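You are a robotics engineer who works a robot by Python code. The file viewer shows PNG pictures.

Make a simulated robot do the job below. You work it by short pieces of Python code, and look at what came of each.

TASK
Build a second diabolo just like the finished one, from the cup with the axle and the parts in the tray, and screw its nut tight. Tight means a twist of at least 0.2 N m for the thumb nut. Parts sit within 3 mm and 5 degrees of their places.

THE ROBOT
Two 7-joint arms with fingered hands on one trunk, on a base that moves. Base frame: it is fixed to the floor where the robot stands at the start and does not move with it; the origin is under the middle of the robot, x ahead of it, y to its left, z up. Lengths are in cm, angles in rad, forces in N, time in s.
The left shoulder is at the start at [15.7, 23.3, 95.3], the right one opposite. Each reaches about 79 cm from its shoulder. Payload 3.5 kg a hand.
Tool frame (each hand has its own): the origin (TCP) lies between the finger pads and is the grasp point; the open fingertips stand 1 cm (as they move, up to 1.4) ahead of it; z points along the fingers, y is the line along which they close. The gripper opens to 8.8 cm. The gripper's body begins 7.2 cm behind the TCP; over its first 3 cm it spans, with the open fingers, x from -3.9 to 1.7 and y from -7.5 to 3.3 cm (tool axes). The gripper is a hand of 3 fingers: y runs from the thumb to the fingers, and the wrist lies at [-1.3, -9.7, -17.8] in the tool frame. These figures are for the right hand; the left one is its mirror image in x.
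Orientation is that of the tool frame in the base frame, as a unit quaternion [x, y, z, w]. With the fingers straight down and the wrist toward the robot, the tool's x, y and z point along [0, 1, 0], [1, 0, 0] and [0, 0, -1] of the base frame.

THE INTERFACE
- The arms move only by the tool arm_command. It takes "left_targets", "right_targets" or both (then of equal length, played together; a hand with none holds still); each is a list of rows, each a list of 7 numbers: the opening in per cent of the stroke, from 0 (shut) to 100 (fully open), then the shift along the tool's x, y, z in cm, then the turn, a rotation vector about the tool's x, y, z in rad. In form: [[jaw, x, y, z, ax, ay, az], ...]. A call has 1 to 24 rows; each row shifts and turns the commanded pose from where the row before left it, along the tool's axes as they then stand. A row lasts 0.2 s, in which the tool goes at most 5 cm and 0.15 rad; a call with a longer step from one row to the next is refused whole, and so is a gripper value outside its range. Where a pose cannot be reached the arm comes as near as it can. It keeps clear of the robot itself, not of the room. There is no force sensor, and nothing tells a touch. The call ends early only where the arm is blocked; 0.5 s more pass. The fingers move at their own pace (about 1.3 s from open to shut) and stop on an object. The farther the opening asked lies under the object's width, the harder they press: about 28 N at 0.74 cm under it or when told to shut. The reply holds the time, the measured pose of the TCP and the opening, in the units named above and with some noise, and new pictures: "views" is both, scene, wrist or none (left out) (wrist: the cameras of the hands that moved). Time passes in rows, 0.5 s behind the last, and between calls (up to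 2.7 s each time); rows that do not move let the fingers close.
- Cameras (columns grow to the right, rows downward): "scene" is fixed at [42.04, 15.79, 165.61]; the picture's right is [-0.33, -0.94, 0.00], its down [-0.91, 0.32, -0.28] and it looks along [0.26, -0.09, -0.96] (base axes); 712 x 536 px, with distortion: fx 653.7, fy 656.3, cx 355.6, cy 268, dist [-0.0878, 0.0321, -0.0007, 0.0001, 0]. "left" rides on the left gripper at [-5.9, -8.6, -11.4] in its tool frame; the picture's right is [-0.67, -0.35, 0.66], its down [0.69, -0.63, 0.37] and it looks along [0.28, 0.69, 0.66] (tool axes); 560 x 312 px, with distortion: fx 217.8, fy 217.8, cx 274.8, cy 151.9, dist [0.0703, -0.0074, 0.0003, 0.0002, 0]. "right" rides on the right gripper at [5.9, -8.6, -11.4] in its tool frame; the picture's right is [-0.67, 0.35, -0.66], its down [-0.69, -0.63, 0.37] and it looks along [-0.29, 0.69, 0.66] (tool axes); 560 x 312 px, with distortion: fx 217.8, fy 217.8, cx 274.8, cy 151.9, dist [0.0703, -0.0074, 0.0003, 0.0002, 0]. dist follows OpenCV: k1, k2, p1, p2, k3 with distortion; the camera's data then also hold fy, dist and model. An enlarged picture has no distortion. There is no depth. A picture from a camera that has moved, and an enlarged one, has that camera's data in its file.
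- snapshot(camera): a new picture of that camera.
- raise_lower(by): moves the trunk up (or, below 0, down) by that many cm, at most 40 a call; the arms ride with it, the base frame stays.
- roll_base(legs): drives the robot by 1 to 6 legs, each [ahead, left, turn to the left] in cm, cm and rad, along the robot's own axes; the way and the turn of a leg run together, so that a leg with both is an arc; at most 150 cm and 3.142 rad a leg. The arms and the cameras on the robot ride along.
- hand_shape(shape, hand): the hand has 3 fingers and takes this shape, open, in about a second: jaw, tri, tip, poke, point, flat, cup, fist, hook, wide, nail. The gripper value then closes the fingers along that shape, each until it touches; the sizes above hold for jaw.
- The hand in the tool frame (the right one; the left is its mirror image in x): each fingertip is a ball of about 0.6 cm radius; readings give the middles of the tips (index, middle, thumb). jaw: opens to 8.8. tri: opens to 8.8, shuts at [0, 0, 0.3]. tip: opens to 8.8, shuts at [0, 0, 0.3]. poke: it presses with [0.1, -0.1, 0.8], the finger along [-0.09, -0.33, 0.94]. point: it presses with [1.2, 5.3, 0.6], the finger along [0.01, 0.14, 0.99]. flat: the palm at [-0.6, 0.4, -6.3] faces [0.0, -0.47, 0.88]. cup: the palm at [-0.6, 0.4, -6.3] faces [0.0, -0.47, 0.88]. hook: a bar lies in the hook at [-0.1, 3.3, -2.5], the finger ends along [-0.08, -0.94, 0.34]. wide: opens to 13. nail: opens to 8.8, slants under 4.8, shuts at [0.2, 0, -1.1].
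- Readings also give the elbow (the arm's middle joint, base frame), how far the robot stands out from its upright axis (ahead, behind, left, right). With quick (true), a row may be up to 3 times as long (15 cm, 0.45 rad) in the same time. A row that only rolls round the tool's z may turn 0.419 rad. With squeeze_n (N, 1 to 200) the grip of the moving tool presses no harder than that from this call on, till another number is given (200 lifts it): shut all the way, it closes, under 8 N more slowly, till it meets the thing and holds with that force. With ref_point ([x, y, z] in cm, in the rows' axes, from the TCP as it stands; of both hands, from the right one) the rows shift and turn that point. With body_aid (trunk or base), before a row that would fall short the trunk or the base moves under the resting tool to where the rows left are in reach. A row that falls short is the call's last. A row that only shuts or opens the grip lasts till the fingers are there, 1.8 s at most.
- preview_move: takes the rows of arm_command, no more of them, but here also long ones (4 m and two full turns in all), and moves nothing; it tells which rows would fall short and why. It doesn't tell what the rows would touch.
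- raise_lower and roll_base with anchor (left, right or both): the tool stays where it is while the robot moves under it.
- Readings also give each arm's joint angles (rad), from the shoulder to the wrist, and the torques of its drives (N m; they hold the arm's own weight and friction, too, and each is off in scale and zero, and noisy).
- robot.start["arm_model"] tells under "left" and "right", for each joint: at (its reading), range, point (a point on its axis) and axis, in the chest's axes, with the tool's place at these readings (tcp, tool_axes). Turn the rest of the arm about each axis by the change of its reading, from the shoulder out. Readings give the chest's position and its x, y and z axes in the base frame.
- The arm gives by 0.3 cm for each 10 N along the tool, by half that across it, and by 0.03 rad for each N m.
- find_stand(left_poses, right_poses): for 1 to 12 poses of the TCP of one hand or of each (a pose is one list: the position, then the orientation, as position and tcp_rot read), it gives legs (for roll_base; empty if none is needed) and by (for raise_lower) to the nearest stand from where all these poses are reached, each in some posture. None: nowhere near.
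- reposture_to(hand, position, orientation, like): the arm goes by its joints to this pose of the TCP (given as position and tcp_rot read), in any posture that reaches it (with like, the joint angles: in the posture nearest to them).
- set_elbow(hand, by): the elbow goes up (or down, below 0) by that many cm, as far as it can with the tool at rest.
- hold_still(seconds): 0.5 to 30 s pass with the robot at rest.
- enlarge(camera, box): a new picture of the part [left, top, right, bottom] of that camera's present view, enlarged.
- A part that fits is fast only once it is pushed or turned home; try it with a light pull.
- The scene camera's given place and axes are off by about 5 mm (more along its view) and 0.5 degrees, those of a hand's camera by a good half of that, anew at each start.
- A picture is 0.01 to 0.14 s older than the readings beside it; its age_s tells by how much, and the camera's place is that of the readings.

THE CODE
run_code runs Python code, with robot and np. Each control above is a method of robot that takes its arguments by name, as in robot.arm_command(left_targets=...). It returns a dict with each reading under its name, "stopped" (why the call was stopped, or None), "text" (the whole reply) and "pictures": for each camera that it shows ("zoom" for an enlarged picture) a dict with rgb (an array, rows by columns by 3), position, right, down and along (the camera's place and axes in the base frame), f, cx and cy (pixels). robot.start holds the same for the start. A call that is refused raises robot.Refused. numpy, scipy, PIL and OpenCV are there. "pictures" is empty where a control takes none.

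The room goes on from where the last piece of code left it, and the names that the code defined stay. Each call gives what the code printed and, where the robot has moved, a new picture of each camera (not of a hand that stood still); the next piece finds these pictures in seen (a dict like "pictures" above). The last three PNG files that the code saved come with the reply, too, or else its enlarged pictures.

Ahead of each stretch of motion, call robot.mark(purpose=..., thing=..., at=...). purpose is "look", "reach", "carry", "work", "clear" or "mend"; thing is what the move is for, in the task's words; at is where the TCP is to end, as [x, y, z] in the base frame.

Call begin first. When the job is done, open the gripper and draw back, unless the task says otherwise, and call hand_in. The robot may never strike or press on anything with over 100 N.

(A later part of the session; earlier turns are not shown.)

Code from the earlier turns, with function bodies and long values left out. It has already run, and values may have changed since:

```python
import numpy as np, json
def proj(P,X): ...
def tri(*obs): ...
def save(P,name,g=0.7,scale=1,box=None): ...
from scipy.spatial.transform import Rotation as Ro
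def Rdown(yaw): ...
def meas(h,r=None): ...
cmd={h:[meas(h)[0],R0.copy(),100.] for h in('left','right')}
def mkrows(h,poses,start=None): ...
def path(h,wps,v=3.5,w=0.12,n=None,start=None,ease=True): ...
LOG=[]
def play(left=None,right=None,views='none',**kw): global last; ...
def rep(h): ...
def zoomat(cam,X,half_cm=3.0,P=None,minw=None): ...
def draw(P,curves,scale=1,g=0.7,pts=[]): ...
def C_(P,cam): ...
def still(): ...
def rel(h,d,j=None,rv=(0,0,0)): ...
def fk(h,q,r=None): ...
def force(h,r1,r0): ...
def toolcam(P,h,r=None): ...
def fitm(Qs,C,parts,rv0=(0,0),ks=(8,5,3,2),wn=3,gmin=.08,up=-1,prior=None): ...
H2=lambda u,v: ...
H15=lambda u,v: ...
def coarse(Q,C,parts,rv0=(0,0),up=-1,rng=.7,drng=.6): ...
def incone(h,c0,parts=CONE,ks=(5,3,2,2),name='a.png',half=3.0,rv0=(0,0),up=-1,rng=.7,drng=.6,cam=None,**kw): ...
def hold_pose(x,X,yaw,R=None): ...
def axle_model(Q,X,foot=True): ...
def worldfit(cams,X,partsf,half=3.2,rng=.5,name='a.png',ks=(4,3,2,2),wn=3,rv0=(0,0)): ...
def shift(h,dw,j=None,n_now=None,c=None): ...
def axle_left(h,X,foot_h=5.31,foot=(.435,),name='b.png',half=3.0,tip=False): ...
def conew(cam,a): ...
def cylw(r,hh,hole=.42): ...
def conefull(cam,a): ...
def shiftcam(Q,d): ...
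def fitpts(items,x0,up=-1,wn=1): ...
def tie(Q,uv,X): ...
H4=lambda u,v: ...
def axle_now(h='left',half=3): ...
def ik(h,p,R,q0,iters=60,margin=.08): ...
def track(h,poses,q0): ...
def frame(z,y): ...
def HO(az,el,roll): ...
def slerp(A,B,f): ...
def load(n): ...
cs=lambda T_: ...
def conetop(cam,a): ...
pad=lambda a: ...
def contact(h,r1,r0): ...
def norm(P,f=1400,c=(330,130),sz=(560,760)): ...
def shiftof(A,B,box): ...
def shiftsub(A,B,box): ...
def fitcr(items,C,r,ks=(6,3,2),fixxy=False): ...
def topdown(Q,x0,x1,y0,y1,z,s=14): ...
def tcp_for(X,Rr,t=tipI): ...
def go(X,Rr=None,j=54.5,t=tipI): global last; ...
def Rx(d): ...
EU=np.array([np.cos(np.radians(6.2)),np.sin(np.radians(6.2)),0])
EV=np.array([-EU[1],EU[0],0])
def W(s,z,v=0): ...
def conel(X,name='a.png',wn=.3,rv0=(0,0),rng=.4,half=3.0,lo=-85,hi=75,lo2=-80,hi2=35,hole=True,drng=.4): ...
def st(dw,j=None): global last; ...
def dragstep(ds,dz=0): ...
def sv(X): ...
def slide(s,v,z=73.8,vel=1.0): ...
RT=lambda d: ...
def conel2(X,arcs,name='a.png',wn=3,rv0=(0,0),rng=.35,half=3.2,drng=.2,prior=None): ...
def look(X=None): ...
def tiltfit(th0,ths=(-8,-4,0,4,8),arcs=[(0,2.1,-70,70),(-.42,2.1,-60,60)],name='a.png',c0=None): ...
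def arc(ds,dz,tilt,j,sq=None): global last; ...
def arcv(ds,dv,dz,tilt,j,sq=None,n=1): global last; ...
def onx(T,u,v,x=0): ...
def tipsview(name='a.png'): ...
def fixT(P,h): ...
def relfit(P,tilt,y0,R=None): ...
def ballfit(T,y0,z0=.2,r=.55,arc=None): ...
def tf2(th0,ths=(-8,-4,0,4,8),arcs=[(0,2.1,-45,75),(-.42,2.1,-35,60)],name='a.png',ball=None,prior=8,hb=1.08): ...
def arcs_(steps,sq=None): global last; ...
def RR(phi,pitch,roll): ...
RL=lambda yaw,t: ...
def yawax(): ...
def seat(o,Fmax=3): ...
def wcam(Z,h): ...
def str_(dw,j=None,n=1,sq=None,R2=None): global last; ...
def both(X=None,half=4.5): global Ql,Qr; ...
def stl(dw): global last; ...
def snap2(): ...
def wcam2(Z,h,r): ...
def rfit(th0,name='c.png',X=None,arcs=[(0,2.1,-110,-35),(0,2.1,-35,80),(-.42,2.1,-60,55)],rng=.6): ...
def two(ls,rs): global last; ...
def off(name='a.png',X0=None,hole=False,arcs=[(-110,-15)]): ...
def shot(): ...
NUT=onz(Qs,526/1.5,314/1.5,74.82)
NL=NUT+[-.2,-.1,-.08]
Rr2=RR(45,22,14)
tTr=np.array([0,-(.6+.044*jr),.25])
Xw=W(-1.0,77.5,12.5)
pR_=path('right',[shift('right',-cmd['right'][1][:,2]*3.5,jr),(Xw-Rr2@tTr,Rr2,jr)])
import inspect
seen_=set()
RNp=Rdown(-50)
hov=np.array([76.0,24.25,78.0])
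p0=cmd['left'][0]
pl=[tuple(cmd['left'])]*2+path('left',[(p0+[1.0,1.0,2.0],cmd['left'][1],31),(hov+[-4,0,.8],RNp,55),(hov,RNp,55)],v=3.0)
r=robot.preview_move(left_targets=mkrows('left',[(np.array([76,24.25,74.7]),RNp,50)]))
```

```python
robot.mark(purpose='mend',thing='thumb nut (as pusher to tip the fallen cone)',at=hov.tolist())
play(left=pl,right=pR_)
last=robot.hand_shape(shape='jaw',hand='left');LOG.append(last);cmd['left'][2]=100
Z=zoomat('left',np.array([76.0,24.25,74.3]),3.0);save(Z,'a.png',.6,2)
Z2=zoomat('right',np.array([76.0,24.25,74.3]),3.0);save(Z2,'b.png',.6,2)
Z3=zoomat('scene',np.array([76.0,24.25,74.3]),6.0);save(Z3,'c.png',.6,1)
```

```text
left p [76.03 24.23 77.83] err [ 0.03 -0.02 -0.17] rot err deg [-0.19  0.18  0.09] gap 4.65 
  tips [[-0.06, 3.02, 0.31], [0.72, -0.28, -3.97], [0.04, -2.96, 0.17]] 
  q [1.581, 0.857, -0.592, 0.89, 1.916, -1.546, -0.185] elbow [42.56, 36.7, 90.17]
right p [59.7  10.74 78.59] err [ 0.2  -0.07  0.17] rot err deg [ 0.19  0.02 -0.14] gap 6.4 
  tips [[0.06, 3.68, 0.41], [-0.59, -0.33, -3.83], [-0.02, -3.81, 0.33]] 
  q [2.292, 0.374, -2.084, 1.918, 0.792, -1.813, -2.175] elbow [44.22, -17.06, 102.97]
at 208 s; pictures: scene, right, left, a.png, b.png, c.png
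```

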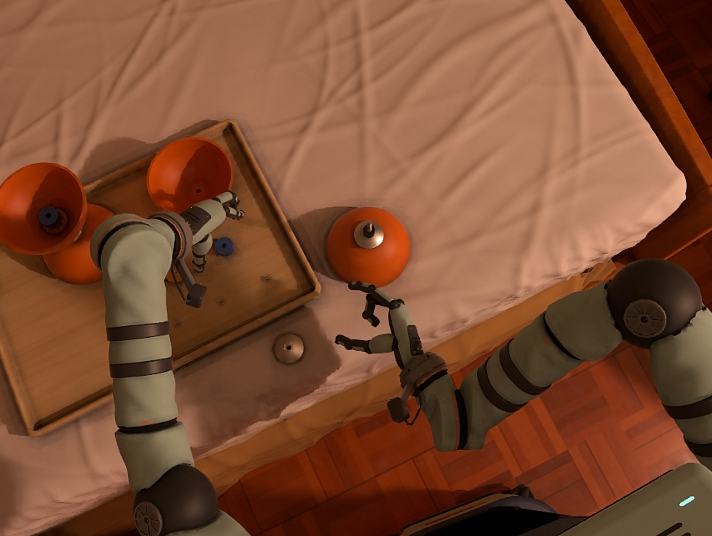

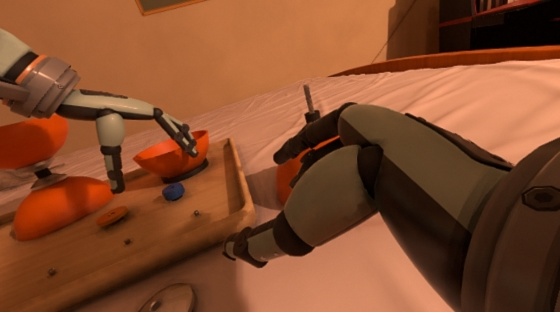

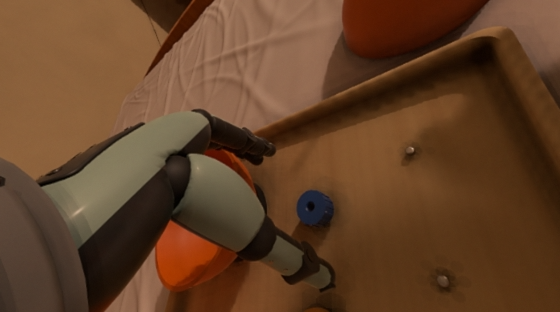

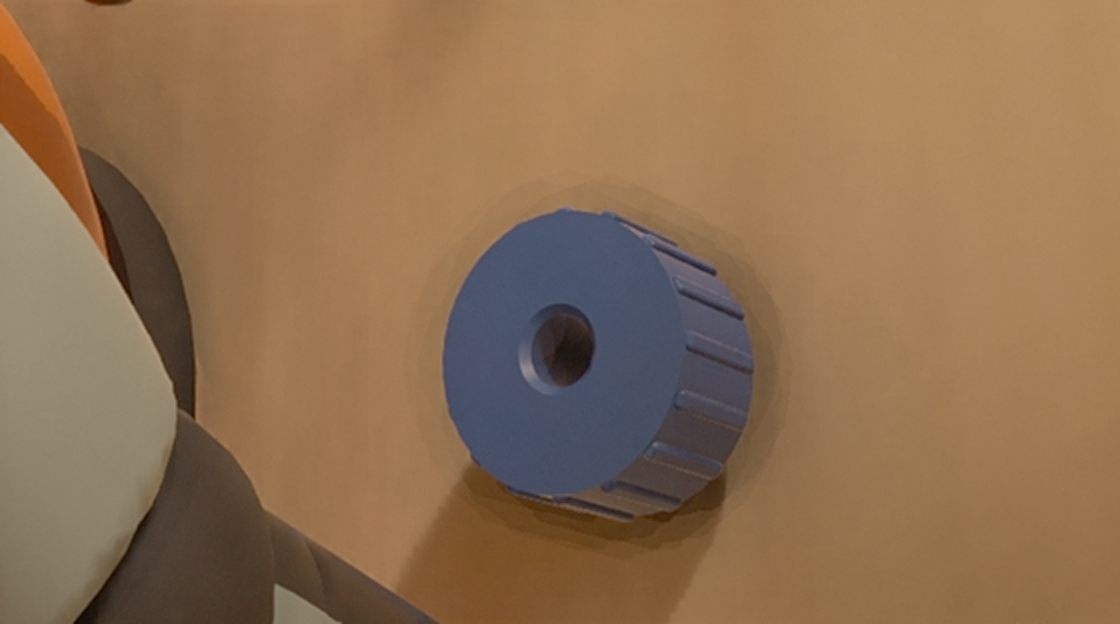

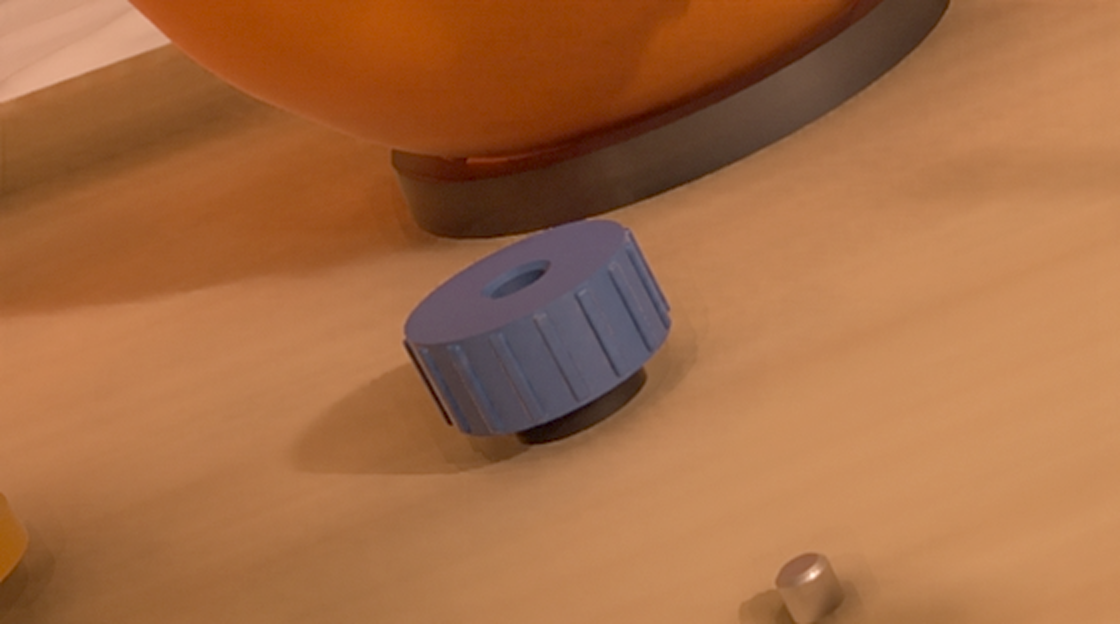

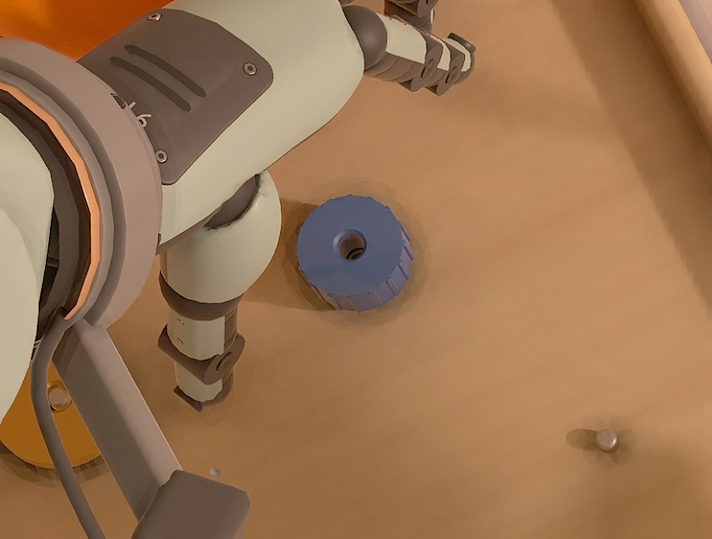

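```python
X=np.array([76.0,24.25,74.75])
for r_,hh in [(1.3,1.2),(1.3,1.1),(1.25,1.2),(1.35,1.2)]:
    print(r_,hh);x,n=worldfit(['left','right'],X,cylw(r_,hh),half=3,wn=30,name='a.png')
x,n=worldfit(['left'],X,cylw(1.3,1.2),half=3,wn=30,name='b.png')
x,n=worldfit(['left','scene'],X,cylw(1.3,1.2),half=3,wn=30,name='c.png')
```

```text
1.3 1.2
coarse [76.18 24.22 74.42] [0.06, 0.06]
centre [76.15 24.26 74.43] tilt deg about x,y [-0.44 -2.28] res 0.54 inl 239 / 463 sd [0. 0. 0.] [0.19 0.14]
1.3 1.1
coarse [76.2  24.22 74.44] [0.07, 0.07]
centre [76.13 24.26 74.46] tilt deg about x,y [-1.29 -1.33] res 0.54 inl 251 / 448 sd [0. 0. 0.] [0.15 0.13]
1.25 1.2
coarse [76.19 24.21 74.42] [0.04, 0.04]
centre [76.14 24.19 74.49] tilt deg about x,y [ 0.52 -0.76] res 0.49 inl 226 / 404 sd [0. 0. 0.] [0.16 0.13]
1.35 1.2
coarse [76.19 24.21 74.42] [0.04, 0.04]
centre [76.12 24.25 74.47] tilt deg about x,y [0.72 2.22] res 0.5 inl 293 / 485 sd [0. 0. 0.] [0.14 0.1 ]
coarse [75.95 24.31 74.67] 0
centre [75.82 24.33 74.92] tilt deg about x,y [0.7  1.53] res 0.27 inl 205 / 267 sd [0.01 0.   0.01] [0.22 0.16]
coarse [76.29 24.33 74.33] [0.13, 0.13]
centre [76.39 24.31 74.06] tilt deg about x,y [ 7.5  -3.51] res 0.71 inl 157 / 348 sd [0.01 0.   0.01] [0.25 0.19]
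at 219 s; pictures: a.png, b.png, c.png
```

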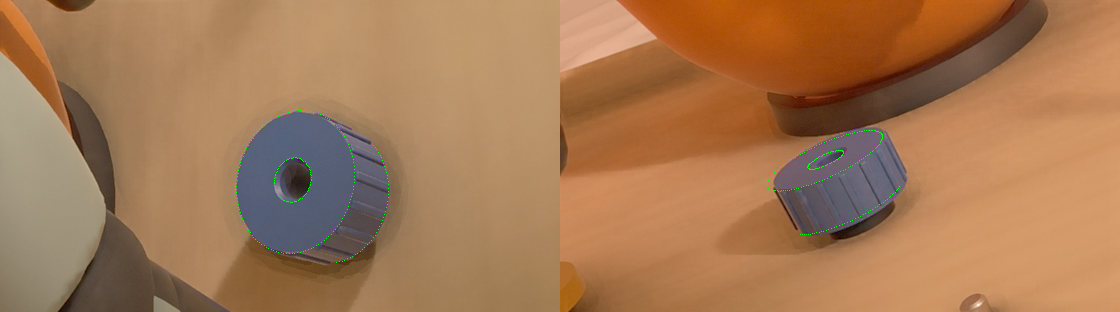

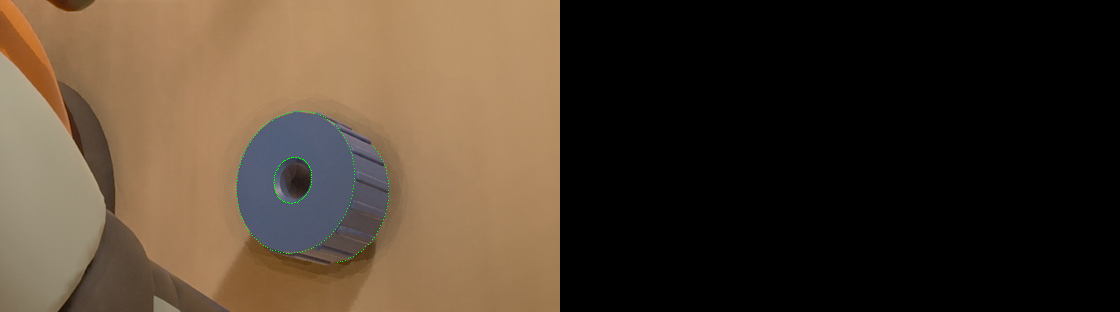

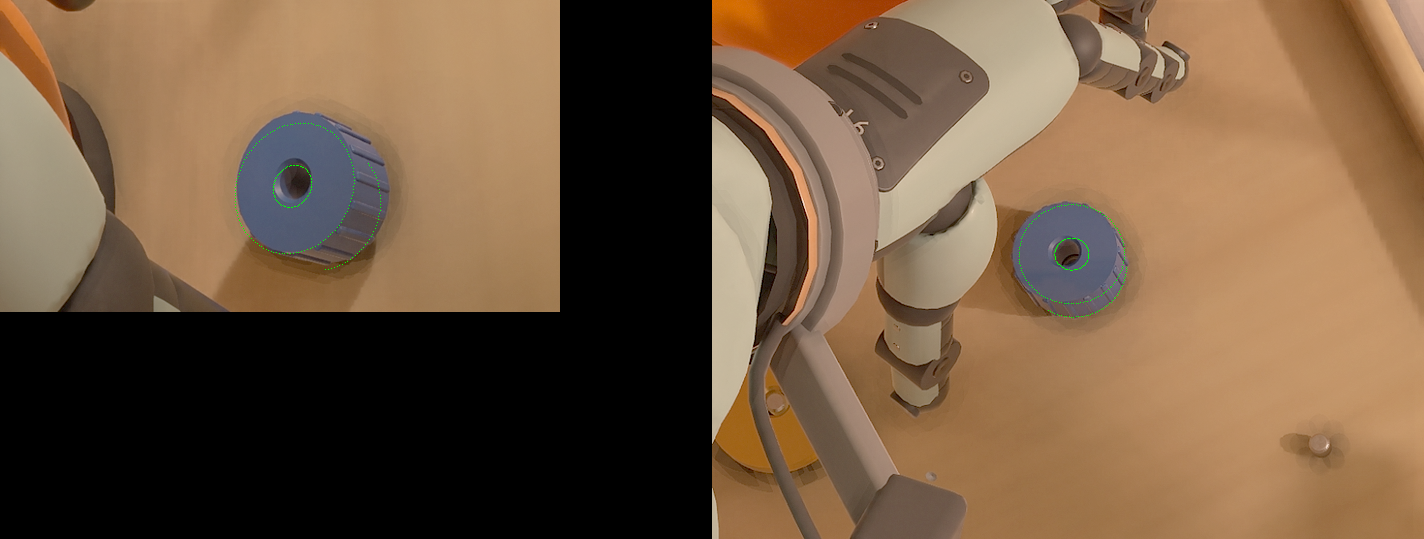

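```python
def nutw(X,r_=1.35,hh=1.22,name='a.png',N=2,half=2.6):
    out=[]
    for k in range(N):
        Z=zoomat('left',X,half);Q,p,R=wcam(Z,'left');T=fixT(Z,'left');out.append((Q,T))
    d=Q['position']-X;a=np.degrees(np.arctan2(d[1],d[0]));parts=[(0,)+q for q in cylw(r_,hh)('left',a)]
    c=coarse(Q,X,parts,up=1,rng=.5,drng=.2);x,n,cv_=fitm([Q],c,parts,ks=(4,3,2,2),up=1,wn=10)
    save(draw(Q,cv_[0],2,.6),name,1);print('   tool',R.T@(x[:3]-p));return x,Q
x1,Q1=nutw(np.array([76.1,24.25,74.45]))
Np=np.array([76.12,24.25,74.45])
tg=Np-RNp@[.15,.05,0]+[0,0,1.2]
robot.mark(purpose='mend',thing='thumb nut (as pusher to tip the fallen cone)',at=(tg-[0,0,1.1]).tolist())
c=cmd['left']
play(left=path('left',[(tg,RNp,52)],n=4))
x2,Q2=nutw(Np,name='b.png')
print(tri((Q1,*proj(Q1,x1[:3])),(Q2,*proj(Q2,x2[:3]))))
Z2=zoomat('right',Np,4.0);save(Z2,'c.png',.6,2)
```

```text
centre [76.16 24.23 74.49] tilt deg about x,y [1.03 1.91] res 0.34 inl 200 / 269 sd [0.01 0.   0.02] [0.21 0.14]
   tool [0.09 0.1  3.33]
left p [75.92 24.08 75.78] err [-0.05 -0.11  0.13] rot err deg [-0.15  0.07 -0.01] gap 4.59 
  tips [[-0.5, 2.95, 0.39], [0.93, 2.99, 0.24], [0.03, -2.9, 0.14]] 
  q [1.536, 0.846, -0.588, 0.906, 1.888, -1.499, -0.209] elbow [42.28, 36.7, 89.13]
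centre [76.06 24.18 74.72] tilt deg about x,y [1.24 1.9 ] res 0.34 inl 196 / 274 sd [0.01 0.   0.02] [0.23 0.14]
   tool [0.23 0.03 0.99]
(array([75.7 , 24.3 , 75.16]), [0.04, 0.04])
at 224 s; pictures: scene, left, a.png, b.png, c.png
```

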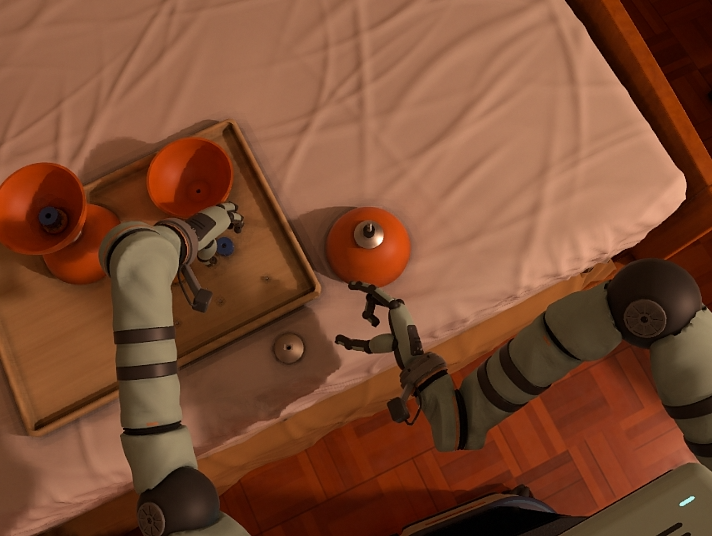

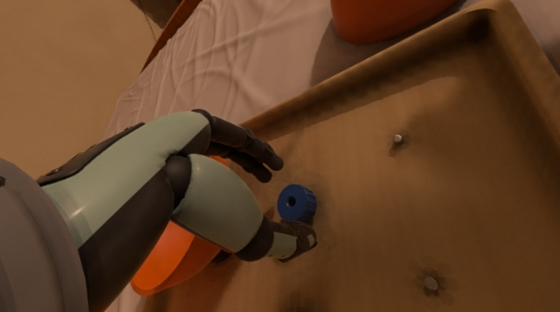

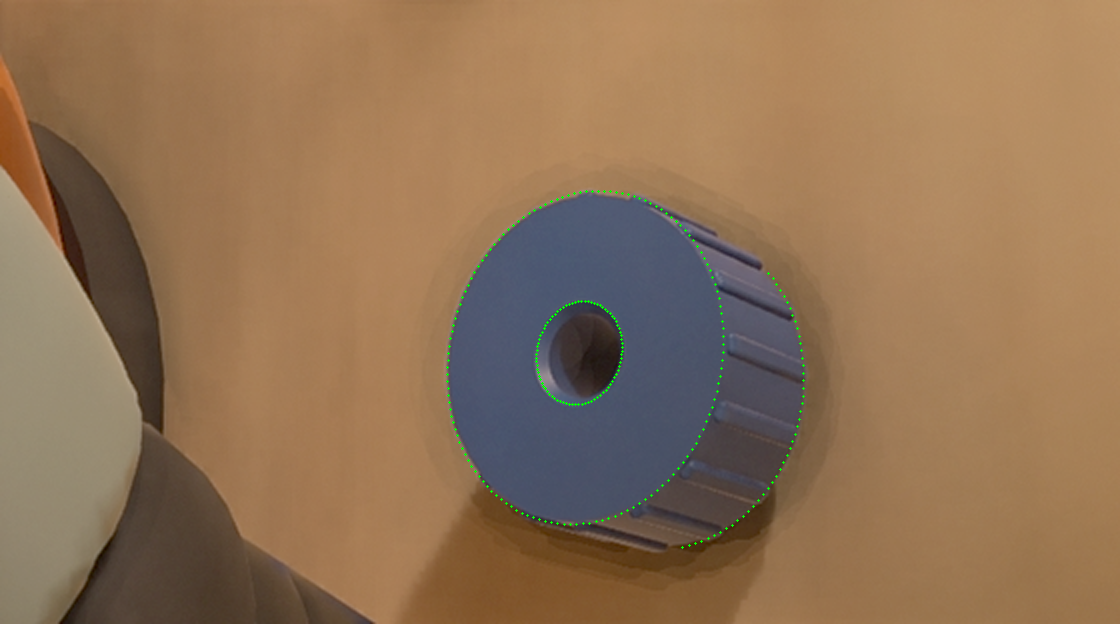

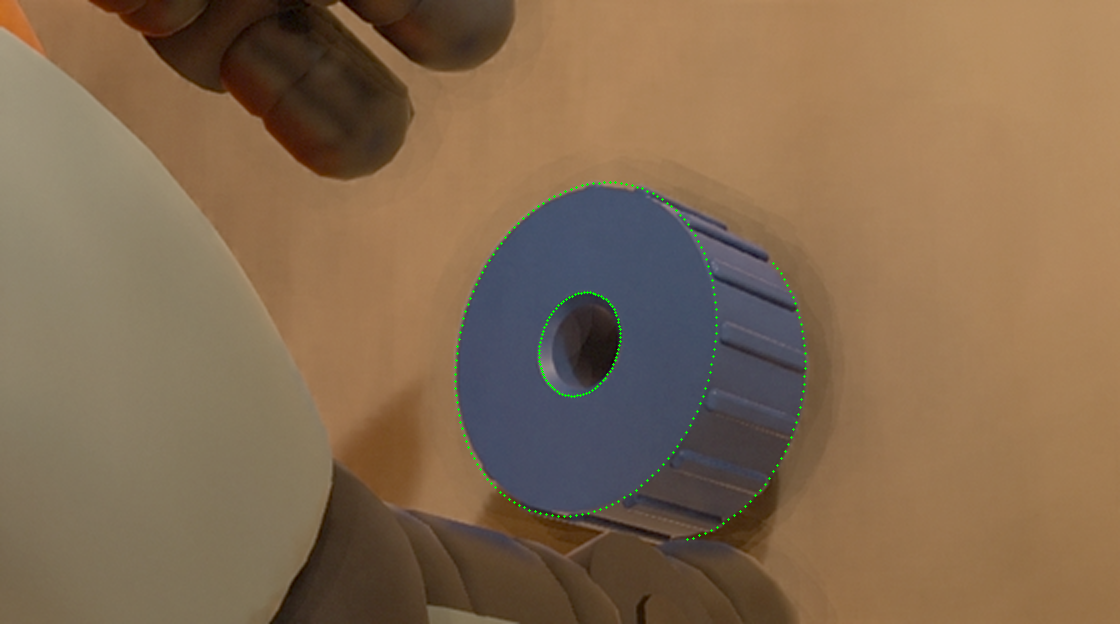

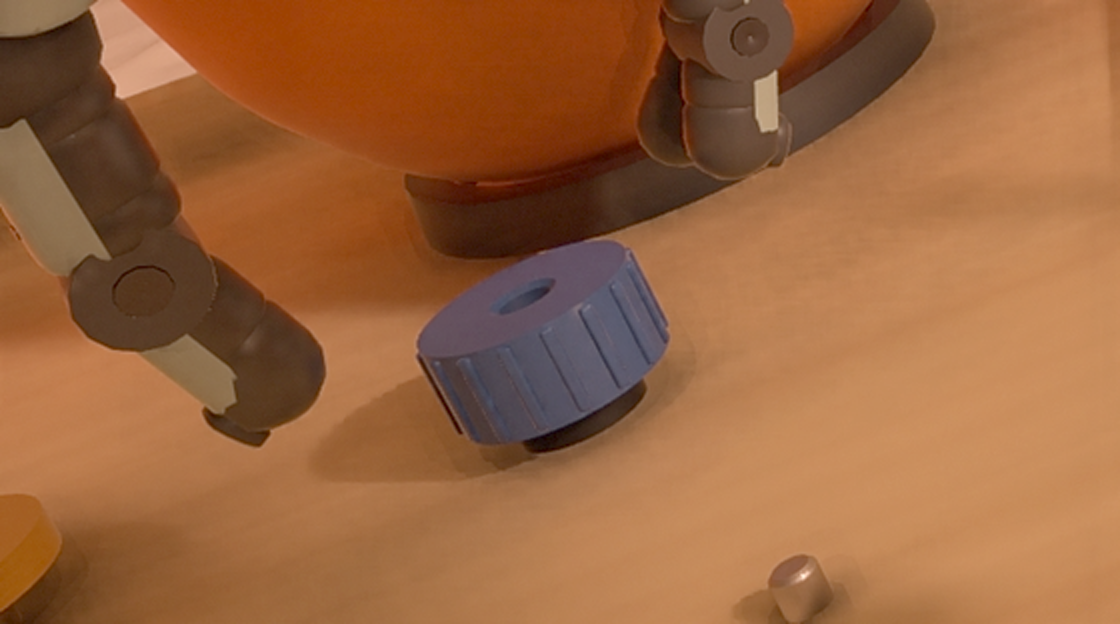

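```python
ref=last
play(left=path('left',[(cmd['left'][0]+RNp@[.06,0,0]-[0,0,.92],RNp,45)],n=3))
p,R=meas('left')
NUTP=lambda a:[(0,0,1.35,a+a0,a+a1,1) for a0,a1 in [(0,360)]]+[(0,0,.42,0,360,1)]
def nuttool(c0=(0.15,0.05,0.1),name='a.png',rng=.4,wn=5,arcs=None,r_=1.35,half=2.6):
    p,R=meas('left');Z=zoomat('left',p+R@np.array(c0),half);T=fixT(Z,'left')
    parts=arcs or [(0,0,r_,-100,-0,1),(0,0,r_,0,225,1),(0,0,.42,0,360,1),(0,-1.22,r_,165,225,.7)]
    c=coarse(T,c0,parts,up=-1,rng=rng,drng=.2);x,n,cv_=fitm([T],c,parts,ks=(4,3,2,2),up=-1,wn=wn)
    save(draw(T,cv_[0],2,.6),name,1);return x,n
x,n=nuttool()
Z2=zoomat('right',Np,4.0);save(Z2,'c.png',.6,2)
```

```text
left p [75.92 24.24 74.94] err [-0.1   0.01  0.21] rot err deg [-0.15  0.07 -0.01] gap 3.95 
  tips [[-0.49, 2.52, 0.36], [0.85, 2.48, 0.24], [-0.02, -2.6, 0.23]] 
  q [1.529, 0.836, -0.586, 0.894, 1.88, -1.485, -0.227] elbow [42.05, 36.89, 89.07]
centre [ 0.16 -0.05  0.18] tilt deg about x,y [ 2.24 -0.24] res 0.26 inl 172 / 236 sd [0.01 0.01 0.02] [0.2  0.19]
at 225 s; pictures: scene, left, a.png, c.png
```

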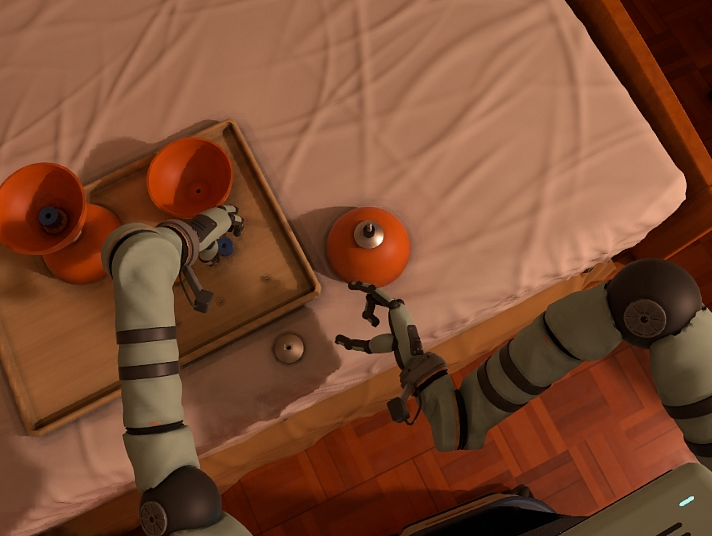

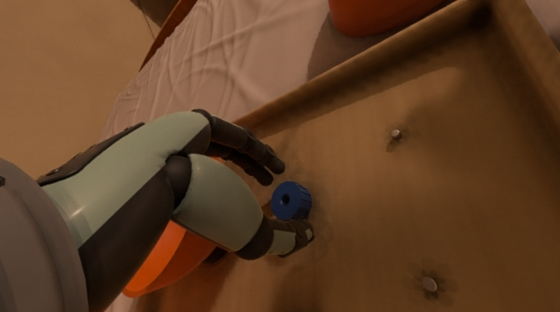

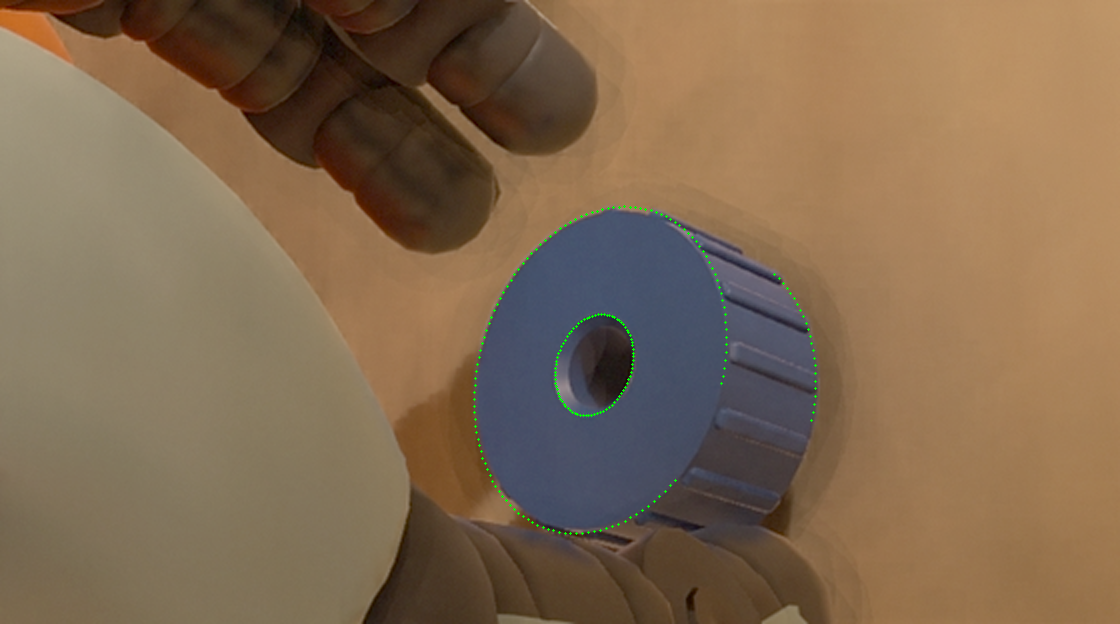

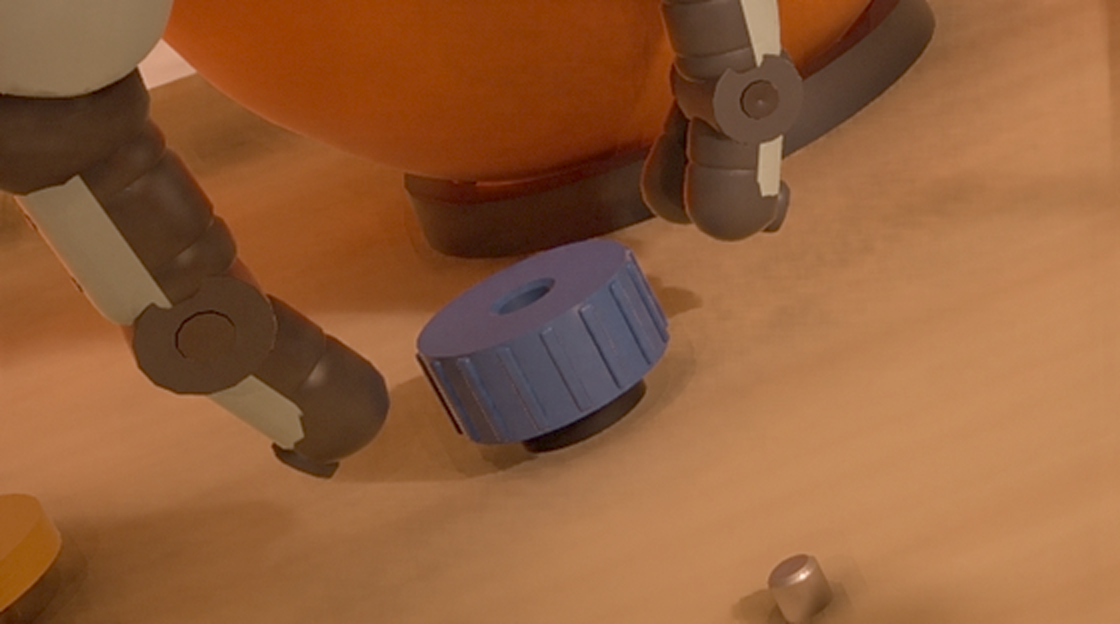

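```python
c=cmd['left'];g=c[0]-[0,0,.12]
play(left=[(g,RNp,40),(g,RNp,36),(g,RNp,0)],squeeze_n=15)
x,n=nuttool(name='b.png')
print(force('left',last,ref)[0])
Z2=zoomat('right',Np,4.0);save(Z2,'c.png',.6,2)
```

```text
left p [75.9  24.13 74.78] err [-0.12 -0.1   0.17] rot err deg [-0.15  0.07 -0.01] gap 2.23 
  tips [[-0.48, 1.94, 0.34], [0.91, 1.46, 0.41], [-0.09, -2.11, 0.33]] 
  q [1.524, 0.838, -0.586, 0.901, 1.878, -1.482, -0.223] elbow [41.85, 36.7, 88.65]
centre [ 0.27 -0.17  0.03] tilt deg about x,y [ 2.54 -0.19] res 0.3 inl 145 / 214 sd [0.01 0.01 0.01] [0.24 0.22]
[-0.01 -0.26  0.65]
at 227 s; pictures: scene, left, b.png, c.png
```

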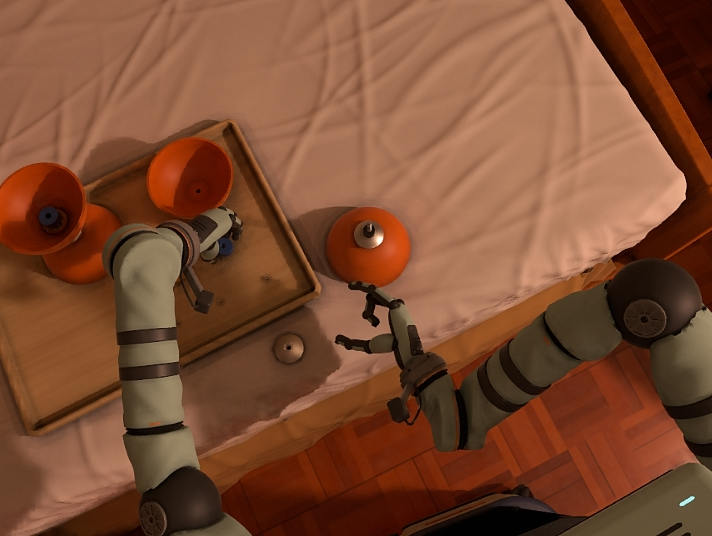

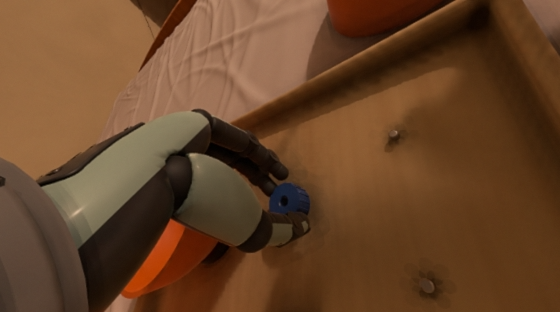

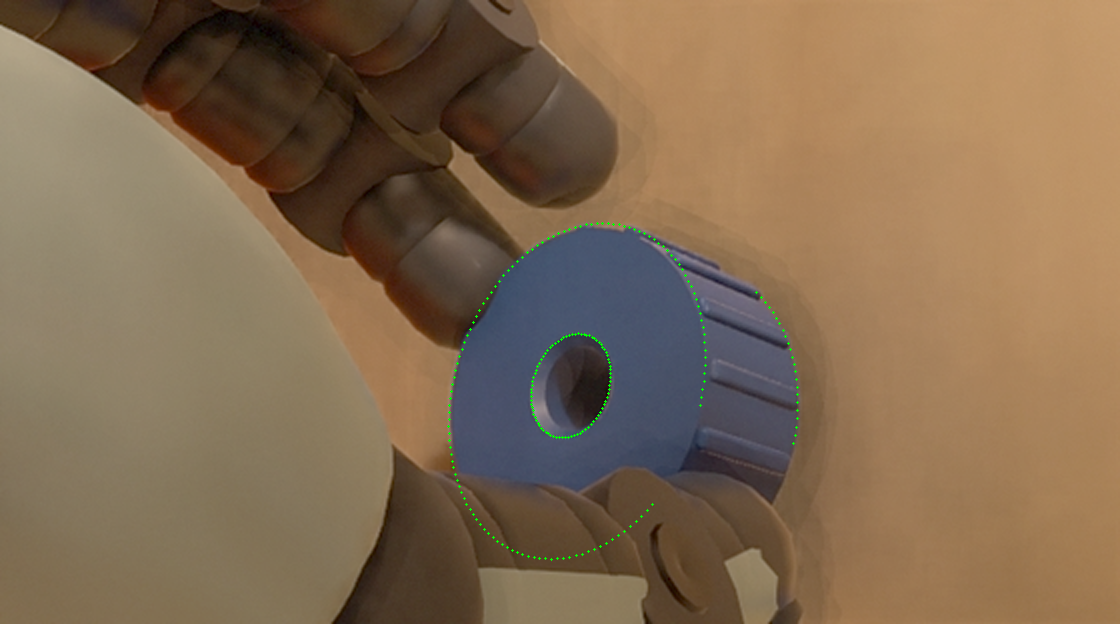

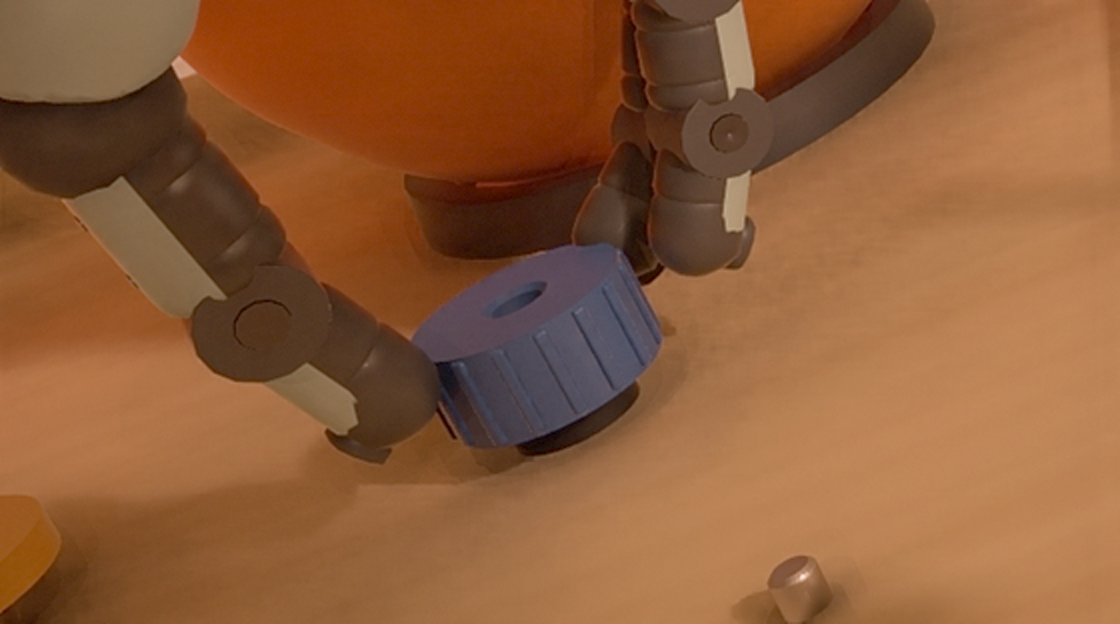

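```python
r=robot.snapshot(camera='left');print([k for k in r.keys()])
print(r.get('left_fingertips'))
last=robot.hold_still(seconds=0.5);LOG.append(last);rep('left')
x,n=nuttool(name='b.png')
Z2=zoomat('right',Np,2.0,minw=14);save(Z2,'c.png',.6,2)
```

```text
['stopped', 'text', 'taken', 'pictures']
None
left p [75.95 24.16 74.75] err [-0.07 -0.07  0.14] rot err deg [-0.15  0.07 -0.01] gap 1.96 
  tips [[-0.46, 1.44, 0.33], [0.88, 1.51, 0.41], [-0.1, -1.68, 0.37]] 
  q [1.525, 0.836, -0.586, 0.895, 1.878, -1.482, -0.227] elbow [42.01, 36.45, 88.62]
centre [ 0.27 -0.01  0.01] tilt deg about x,y [ 3.49 -0.68] res 0.36 inl 140 / 223 sd [0.01 0.01 0.02] [0.24 0.21]
at 227 s; pictures: scene, b.png, c.png
```

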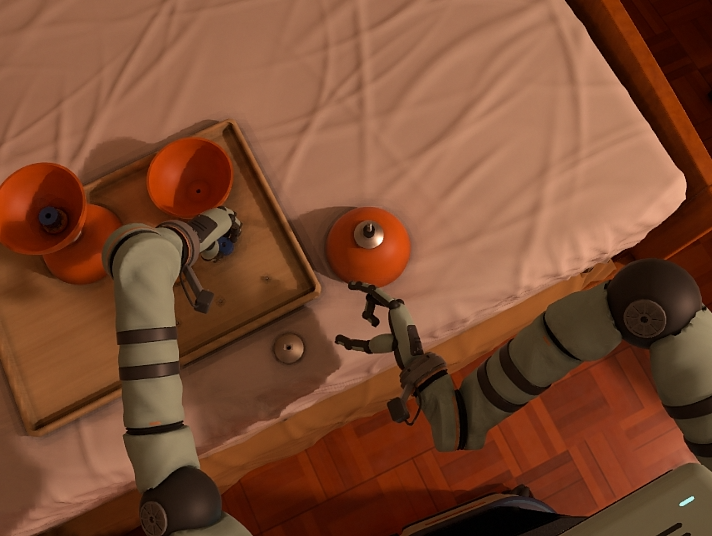

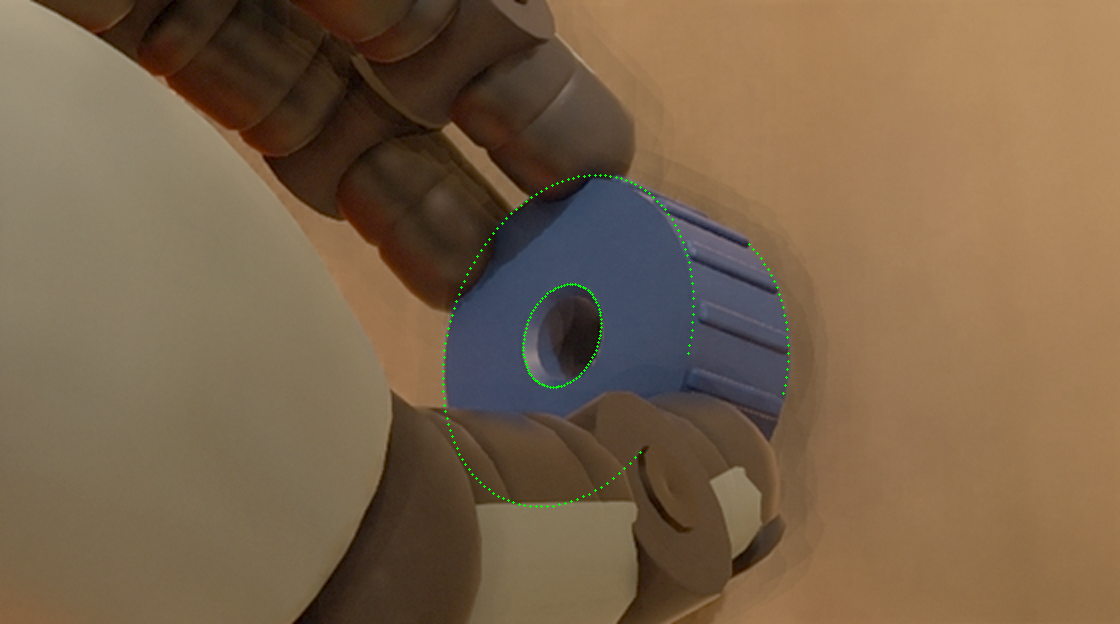

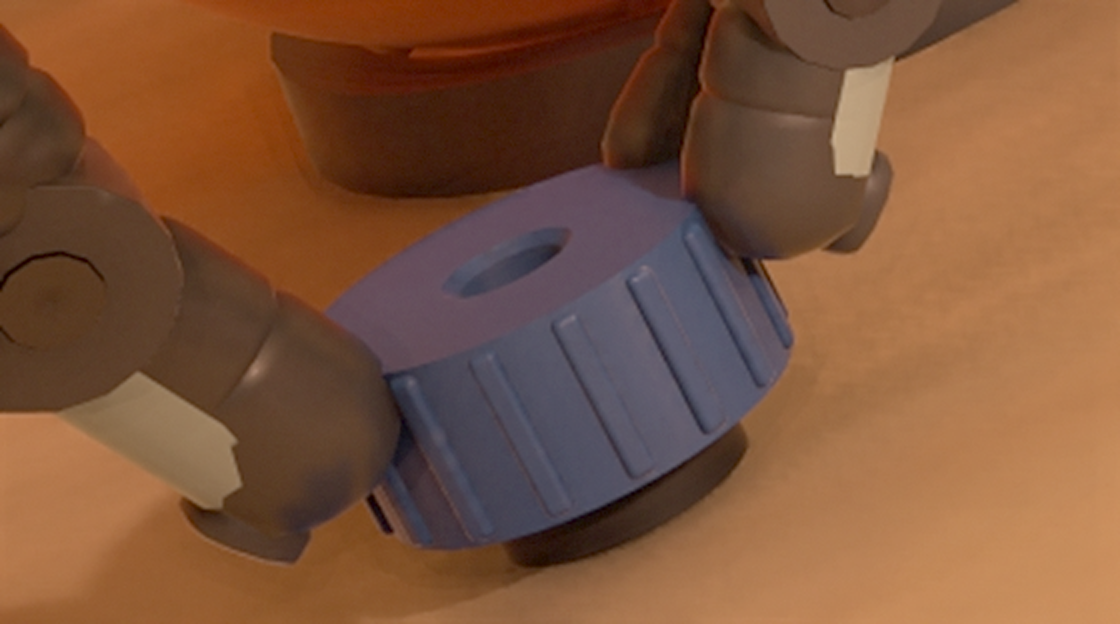

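```python
Zs=zoomat('scene',W(2,73,19.2),5);Qs=C_(Zs,'scene')
X=W(1.8,72.78,19.2);d=Qs['position']-X;a=np.degrees(np.arctan2(d[1],d[0]))
parts=[(0,0,2.1,a+90,a+270,1),(0,-.42,2.1,a-80,a+80,1),(0,.78,.41,0,360,1)]
c=coarse(Qs,X,parts,up=1,rng=.8,drng=0);x,n,cv_=fitm([Qs],c,parts,ks=(4,3,2,2),up=1,wn=1e3,prior=np.array([0,0,100.]))
print('cone scene',sv(x[:3]));save(draw(Qs,cv_[0],1,.6),'a.png',1)
# nut foot from right camera
Z=zoomat('right',Np-[0,0,.5],2.0,minw=14);Q,pr_,Rr_=wcam(Z,'right')
X=np.array([76.15,24.15,74.6]);d=Q['position']-X;a=np.degrees(np.arctan2(d[1],d[0]));print('elev',np.degrees(np.arcsin(d[2]/np.linalg.norm(d))))
parts=[(0,0,1.35,a-45,a+25,1),(0,0,1.35,a+160,a+260,1),(0,0,.42,0,360,1),(0,-1.22,1.35,a-50,a+70,1)]
c=coarse(Q,X,parts,up=1,rng=.6,drng=0);x,n,cv_=fitm([Q],c,parts,ks=(5,3,2,2),up=1,wn=5)
M=Ro.from_rotvec([x[3],x[4],0]).as_matrix()
cur=list(cv_[0])
for r_,h_ in [(.8,1.85)]:
    th=np.radians(np.linspace(a-100,a+100,40));cur.append(x[:3]+np.c_[r_*np.cos(th),r_*np.sin(th),-h_+0*th]@M.T)
save(draw(Q,cur,2,.5),'b.png',1)
```

```text
centre [58.92 20.02 72.83] tilt deg about x,y [-0.    0.61] res 0.23 inl 207 / 262 sd [0.   0.   0.01] [0.03 0.2 ]
cone scene [ 2.01 19.26 72.83]
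elev 18.76337567663039
centre [74.74 23.35 75.05] tilt deg about x,y [-1.01  2.09] res 0.28 inl 126 / 181 sd [0.05 0.02 0.02] [0.14 0.1 ]
at 227 s; pictures: a.png, b.png
```

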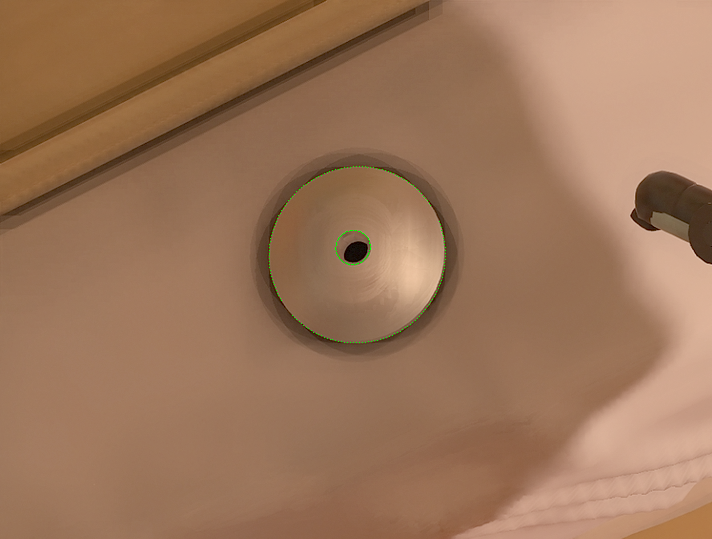

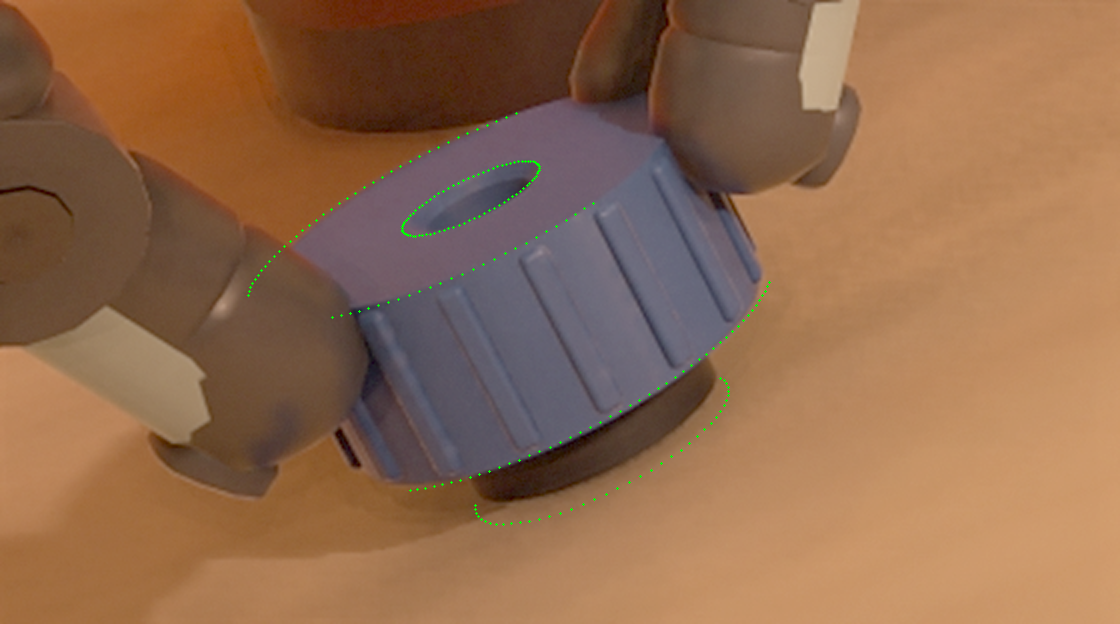

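```python
def RNi(inc): return Ro.from_rotvec(-np.radians(inc)*EV).as_matrix()@Rdown(6.2-90)
BF=np.array([1.07,0,1.79]);BR=np.array([-.53,0,1.79])
RP=RNi(7)
def lp(s,z,v=19.2,R=None): 
    R=RP if R is None else R
    return W(s,z,v)-R@BF
def camat(h,p,R):
    T=fixT(seen[h],h) if h in seen else fixT(robot.snapshot(camera=h)['pictures'][h],h)
    Q=dict(T);Q.update(position=p+R@T['position'],right=R@T['right'],down=R@T['down'],along=R@T['along']);return Q
for Xt in [W(-1,77.5,12.5),W(.5,75.2,13.2),W(-.5,74.5,13.5)]:
    Q=camat('right',Xt-Rr2@tTr,Rr2);print(sv(Q['position']),[np.round(proj(Q,X)).tolist() for X in (W(-2,72.4,19.2),W(2.4,72.5,19.2),W(6.6,72.5,19.2),W(3.5,75.3,19.2))])
c=cmd['left']
pl=path('left',[(c[0]+[0,0,2.4],RNp,0),(c[0]+[-4,-1,3.4],RNp,0),(lp(0,75.6),RP,0),(lp(-1.0,73.7),RP,0)],v=2.5)
print(len(pl));print(robot.preview_move(left_targets=mkrows('left',pl))['text'][:400])
pr=path('right',[(W(.3,75.0,13.3)-Rr2@tTr,Rr2,70)],n=8)
print(robot.preview_move(right_targets=mkrows('right',pr))['text'][:400])
print(robot.preview_move(left_targets=mkrows('left',[(lp(-1,72.5),RP,0),(lp(2.4,72.5),RP,0),(lp(3.6,75.6),RP,0)]))['text'][:400])
```

```text
[-11.71  10.2   85.83] [[146.0, 379.0], [167.0, 300.0], [178.0, 256.0], [154.0, 260.0]]
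[-10.21  10.9   83.53] [[128.0, 384.0], [156.0, 292.0], [171.0, 246.0], [142.0, 247.0]]
[-11.21  11.2   82.83] [[136.0, 345.0], [161.0, 269.0], [174.0, 230.0], [147.0, 227.0]]
13
every row is in reach
left fingertips at the last pose, as now bent (base frame): [[54.3, 17.9, 75.1], [55.7, 18.0, 75.2], [54.3, 21.1, 75.1]]
every row is in reach
right fingertips at the last pose, as now bent (base frame): [[63.9, 9.9, 76.8], [58.1, 8.7, 76.9], [57.8, 13.9, 75.1]]
every row is in reach
left fingertips at the last pose, as now bent (base frame): [[58.9, 18.3, 77.0], [60.3, 18.5, 77.1], [58.9, 21.6, 77.0]]
at 227 s; pictures: scene
```

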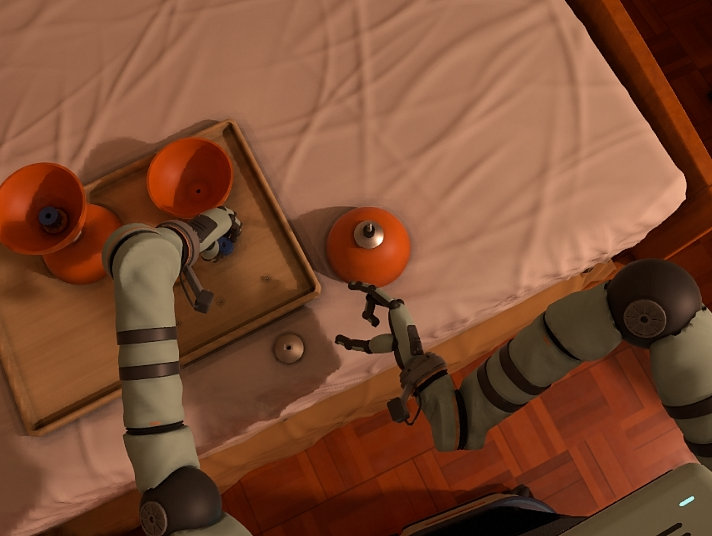

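```python
robot.mark(purpose='mend',thing='fallen metal cone (tip it over with the nut)',at=lp(-1.0,73.7).tolist())
play(left=pl,right=pr,squeeze_n=20)
x,n=nuttool(name='b.png')
xc,nc=conel(W(1.8,72.78,19.2),'a.png',wn=30,lo=-150,hi=-20,lo2=-70,hi2=-20,rng=.6)
Z=zoomat('right',W(1,73.5,19.2),5);save(Z,'c.png',.6,2)
```

```text
left p [54.57 19.35 75.34] err [-0.09 -0.14 -0.01] rot err deg [-0.14  0.1  -0.24] gap 1.67 
  tips [[-0.48, 1.22, 0.33], [0.8, 1.54, 0.38], [0.14, -1.62, 0.23]] 
  q [1.058, 1.196, -0.429, 1.958, 2.093, -1.492, -0.234] elbow [31.73, 47.93, 86.28]
right p [60.83 11.54 76.04] err [ 0.12 -0.21  0.12] rot err deg [ 0.19  0.02 -0.14] gap 6.4 
  tips [[0.06, 3.68, 0.41], [-0.59, -0.33, -3.83], [-0.02, -3.81, 0.33]] 
  q [2.239, 0.319, -2.11, 1.808, 0.74, -1.758, -2.185] elbow [44.52, -16.14, 100.71]
centre [ 0.51 -0.05  0.12] tilt deg about x,y [-0.61 -3.5 ] res 0.6 inl 97 / 194 sd [0.01 0.01 0.02] [0.26 0.23]
centre [58.81 19.99 72.7 ] tilt deg about x,y [ 0.33 -0.58] res 0.14 inl 133 / 151 sd [0.02 0.01 0.02] [0.17 0.13]
  s,v 1.9020797682214219 19.248862465313152 tilt inward-up deg 0.6158276445005628
at 231 s; pictures: scene, right, left, b.png, a.png, c.png
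```

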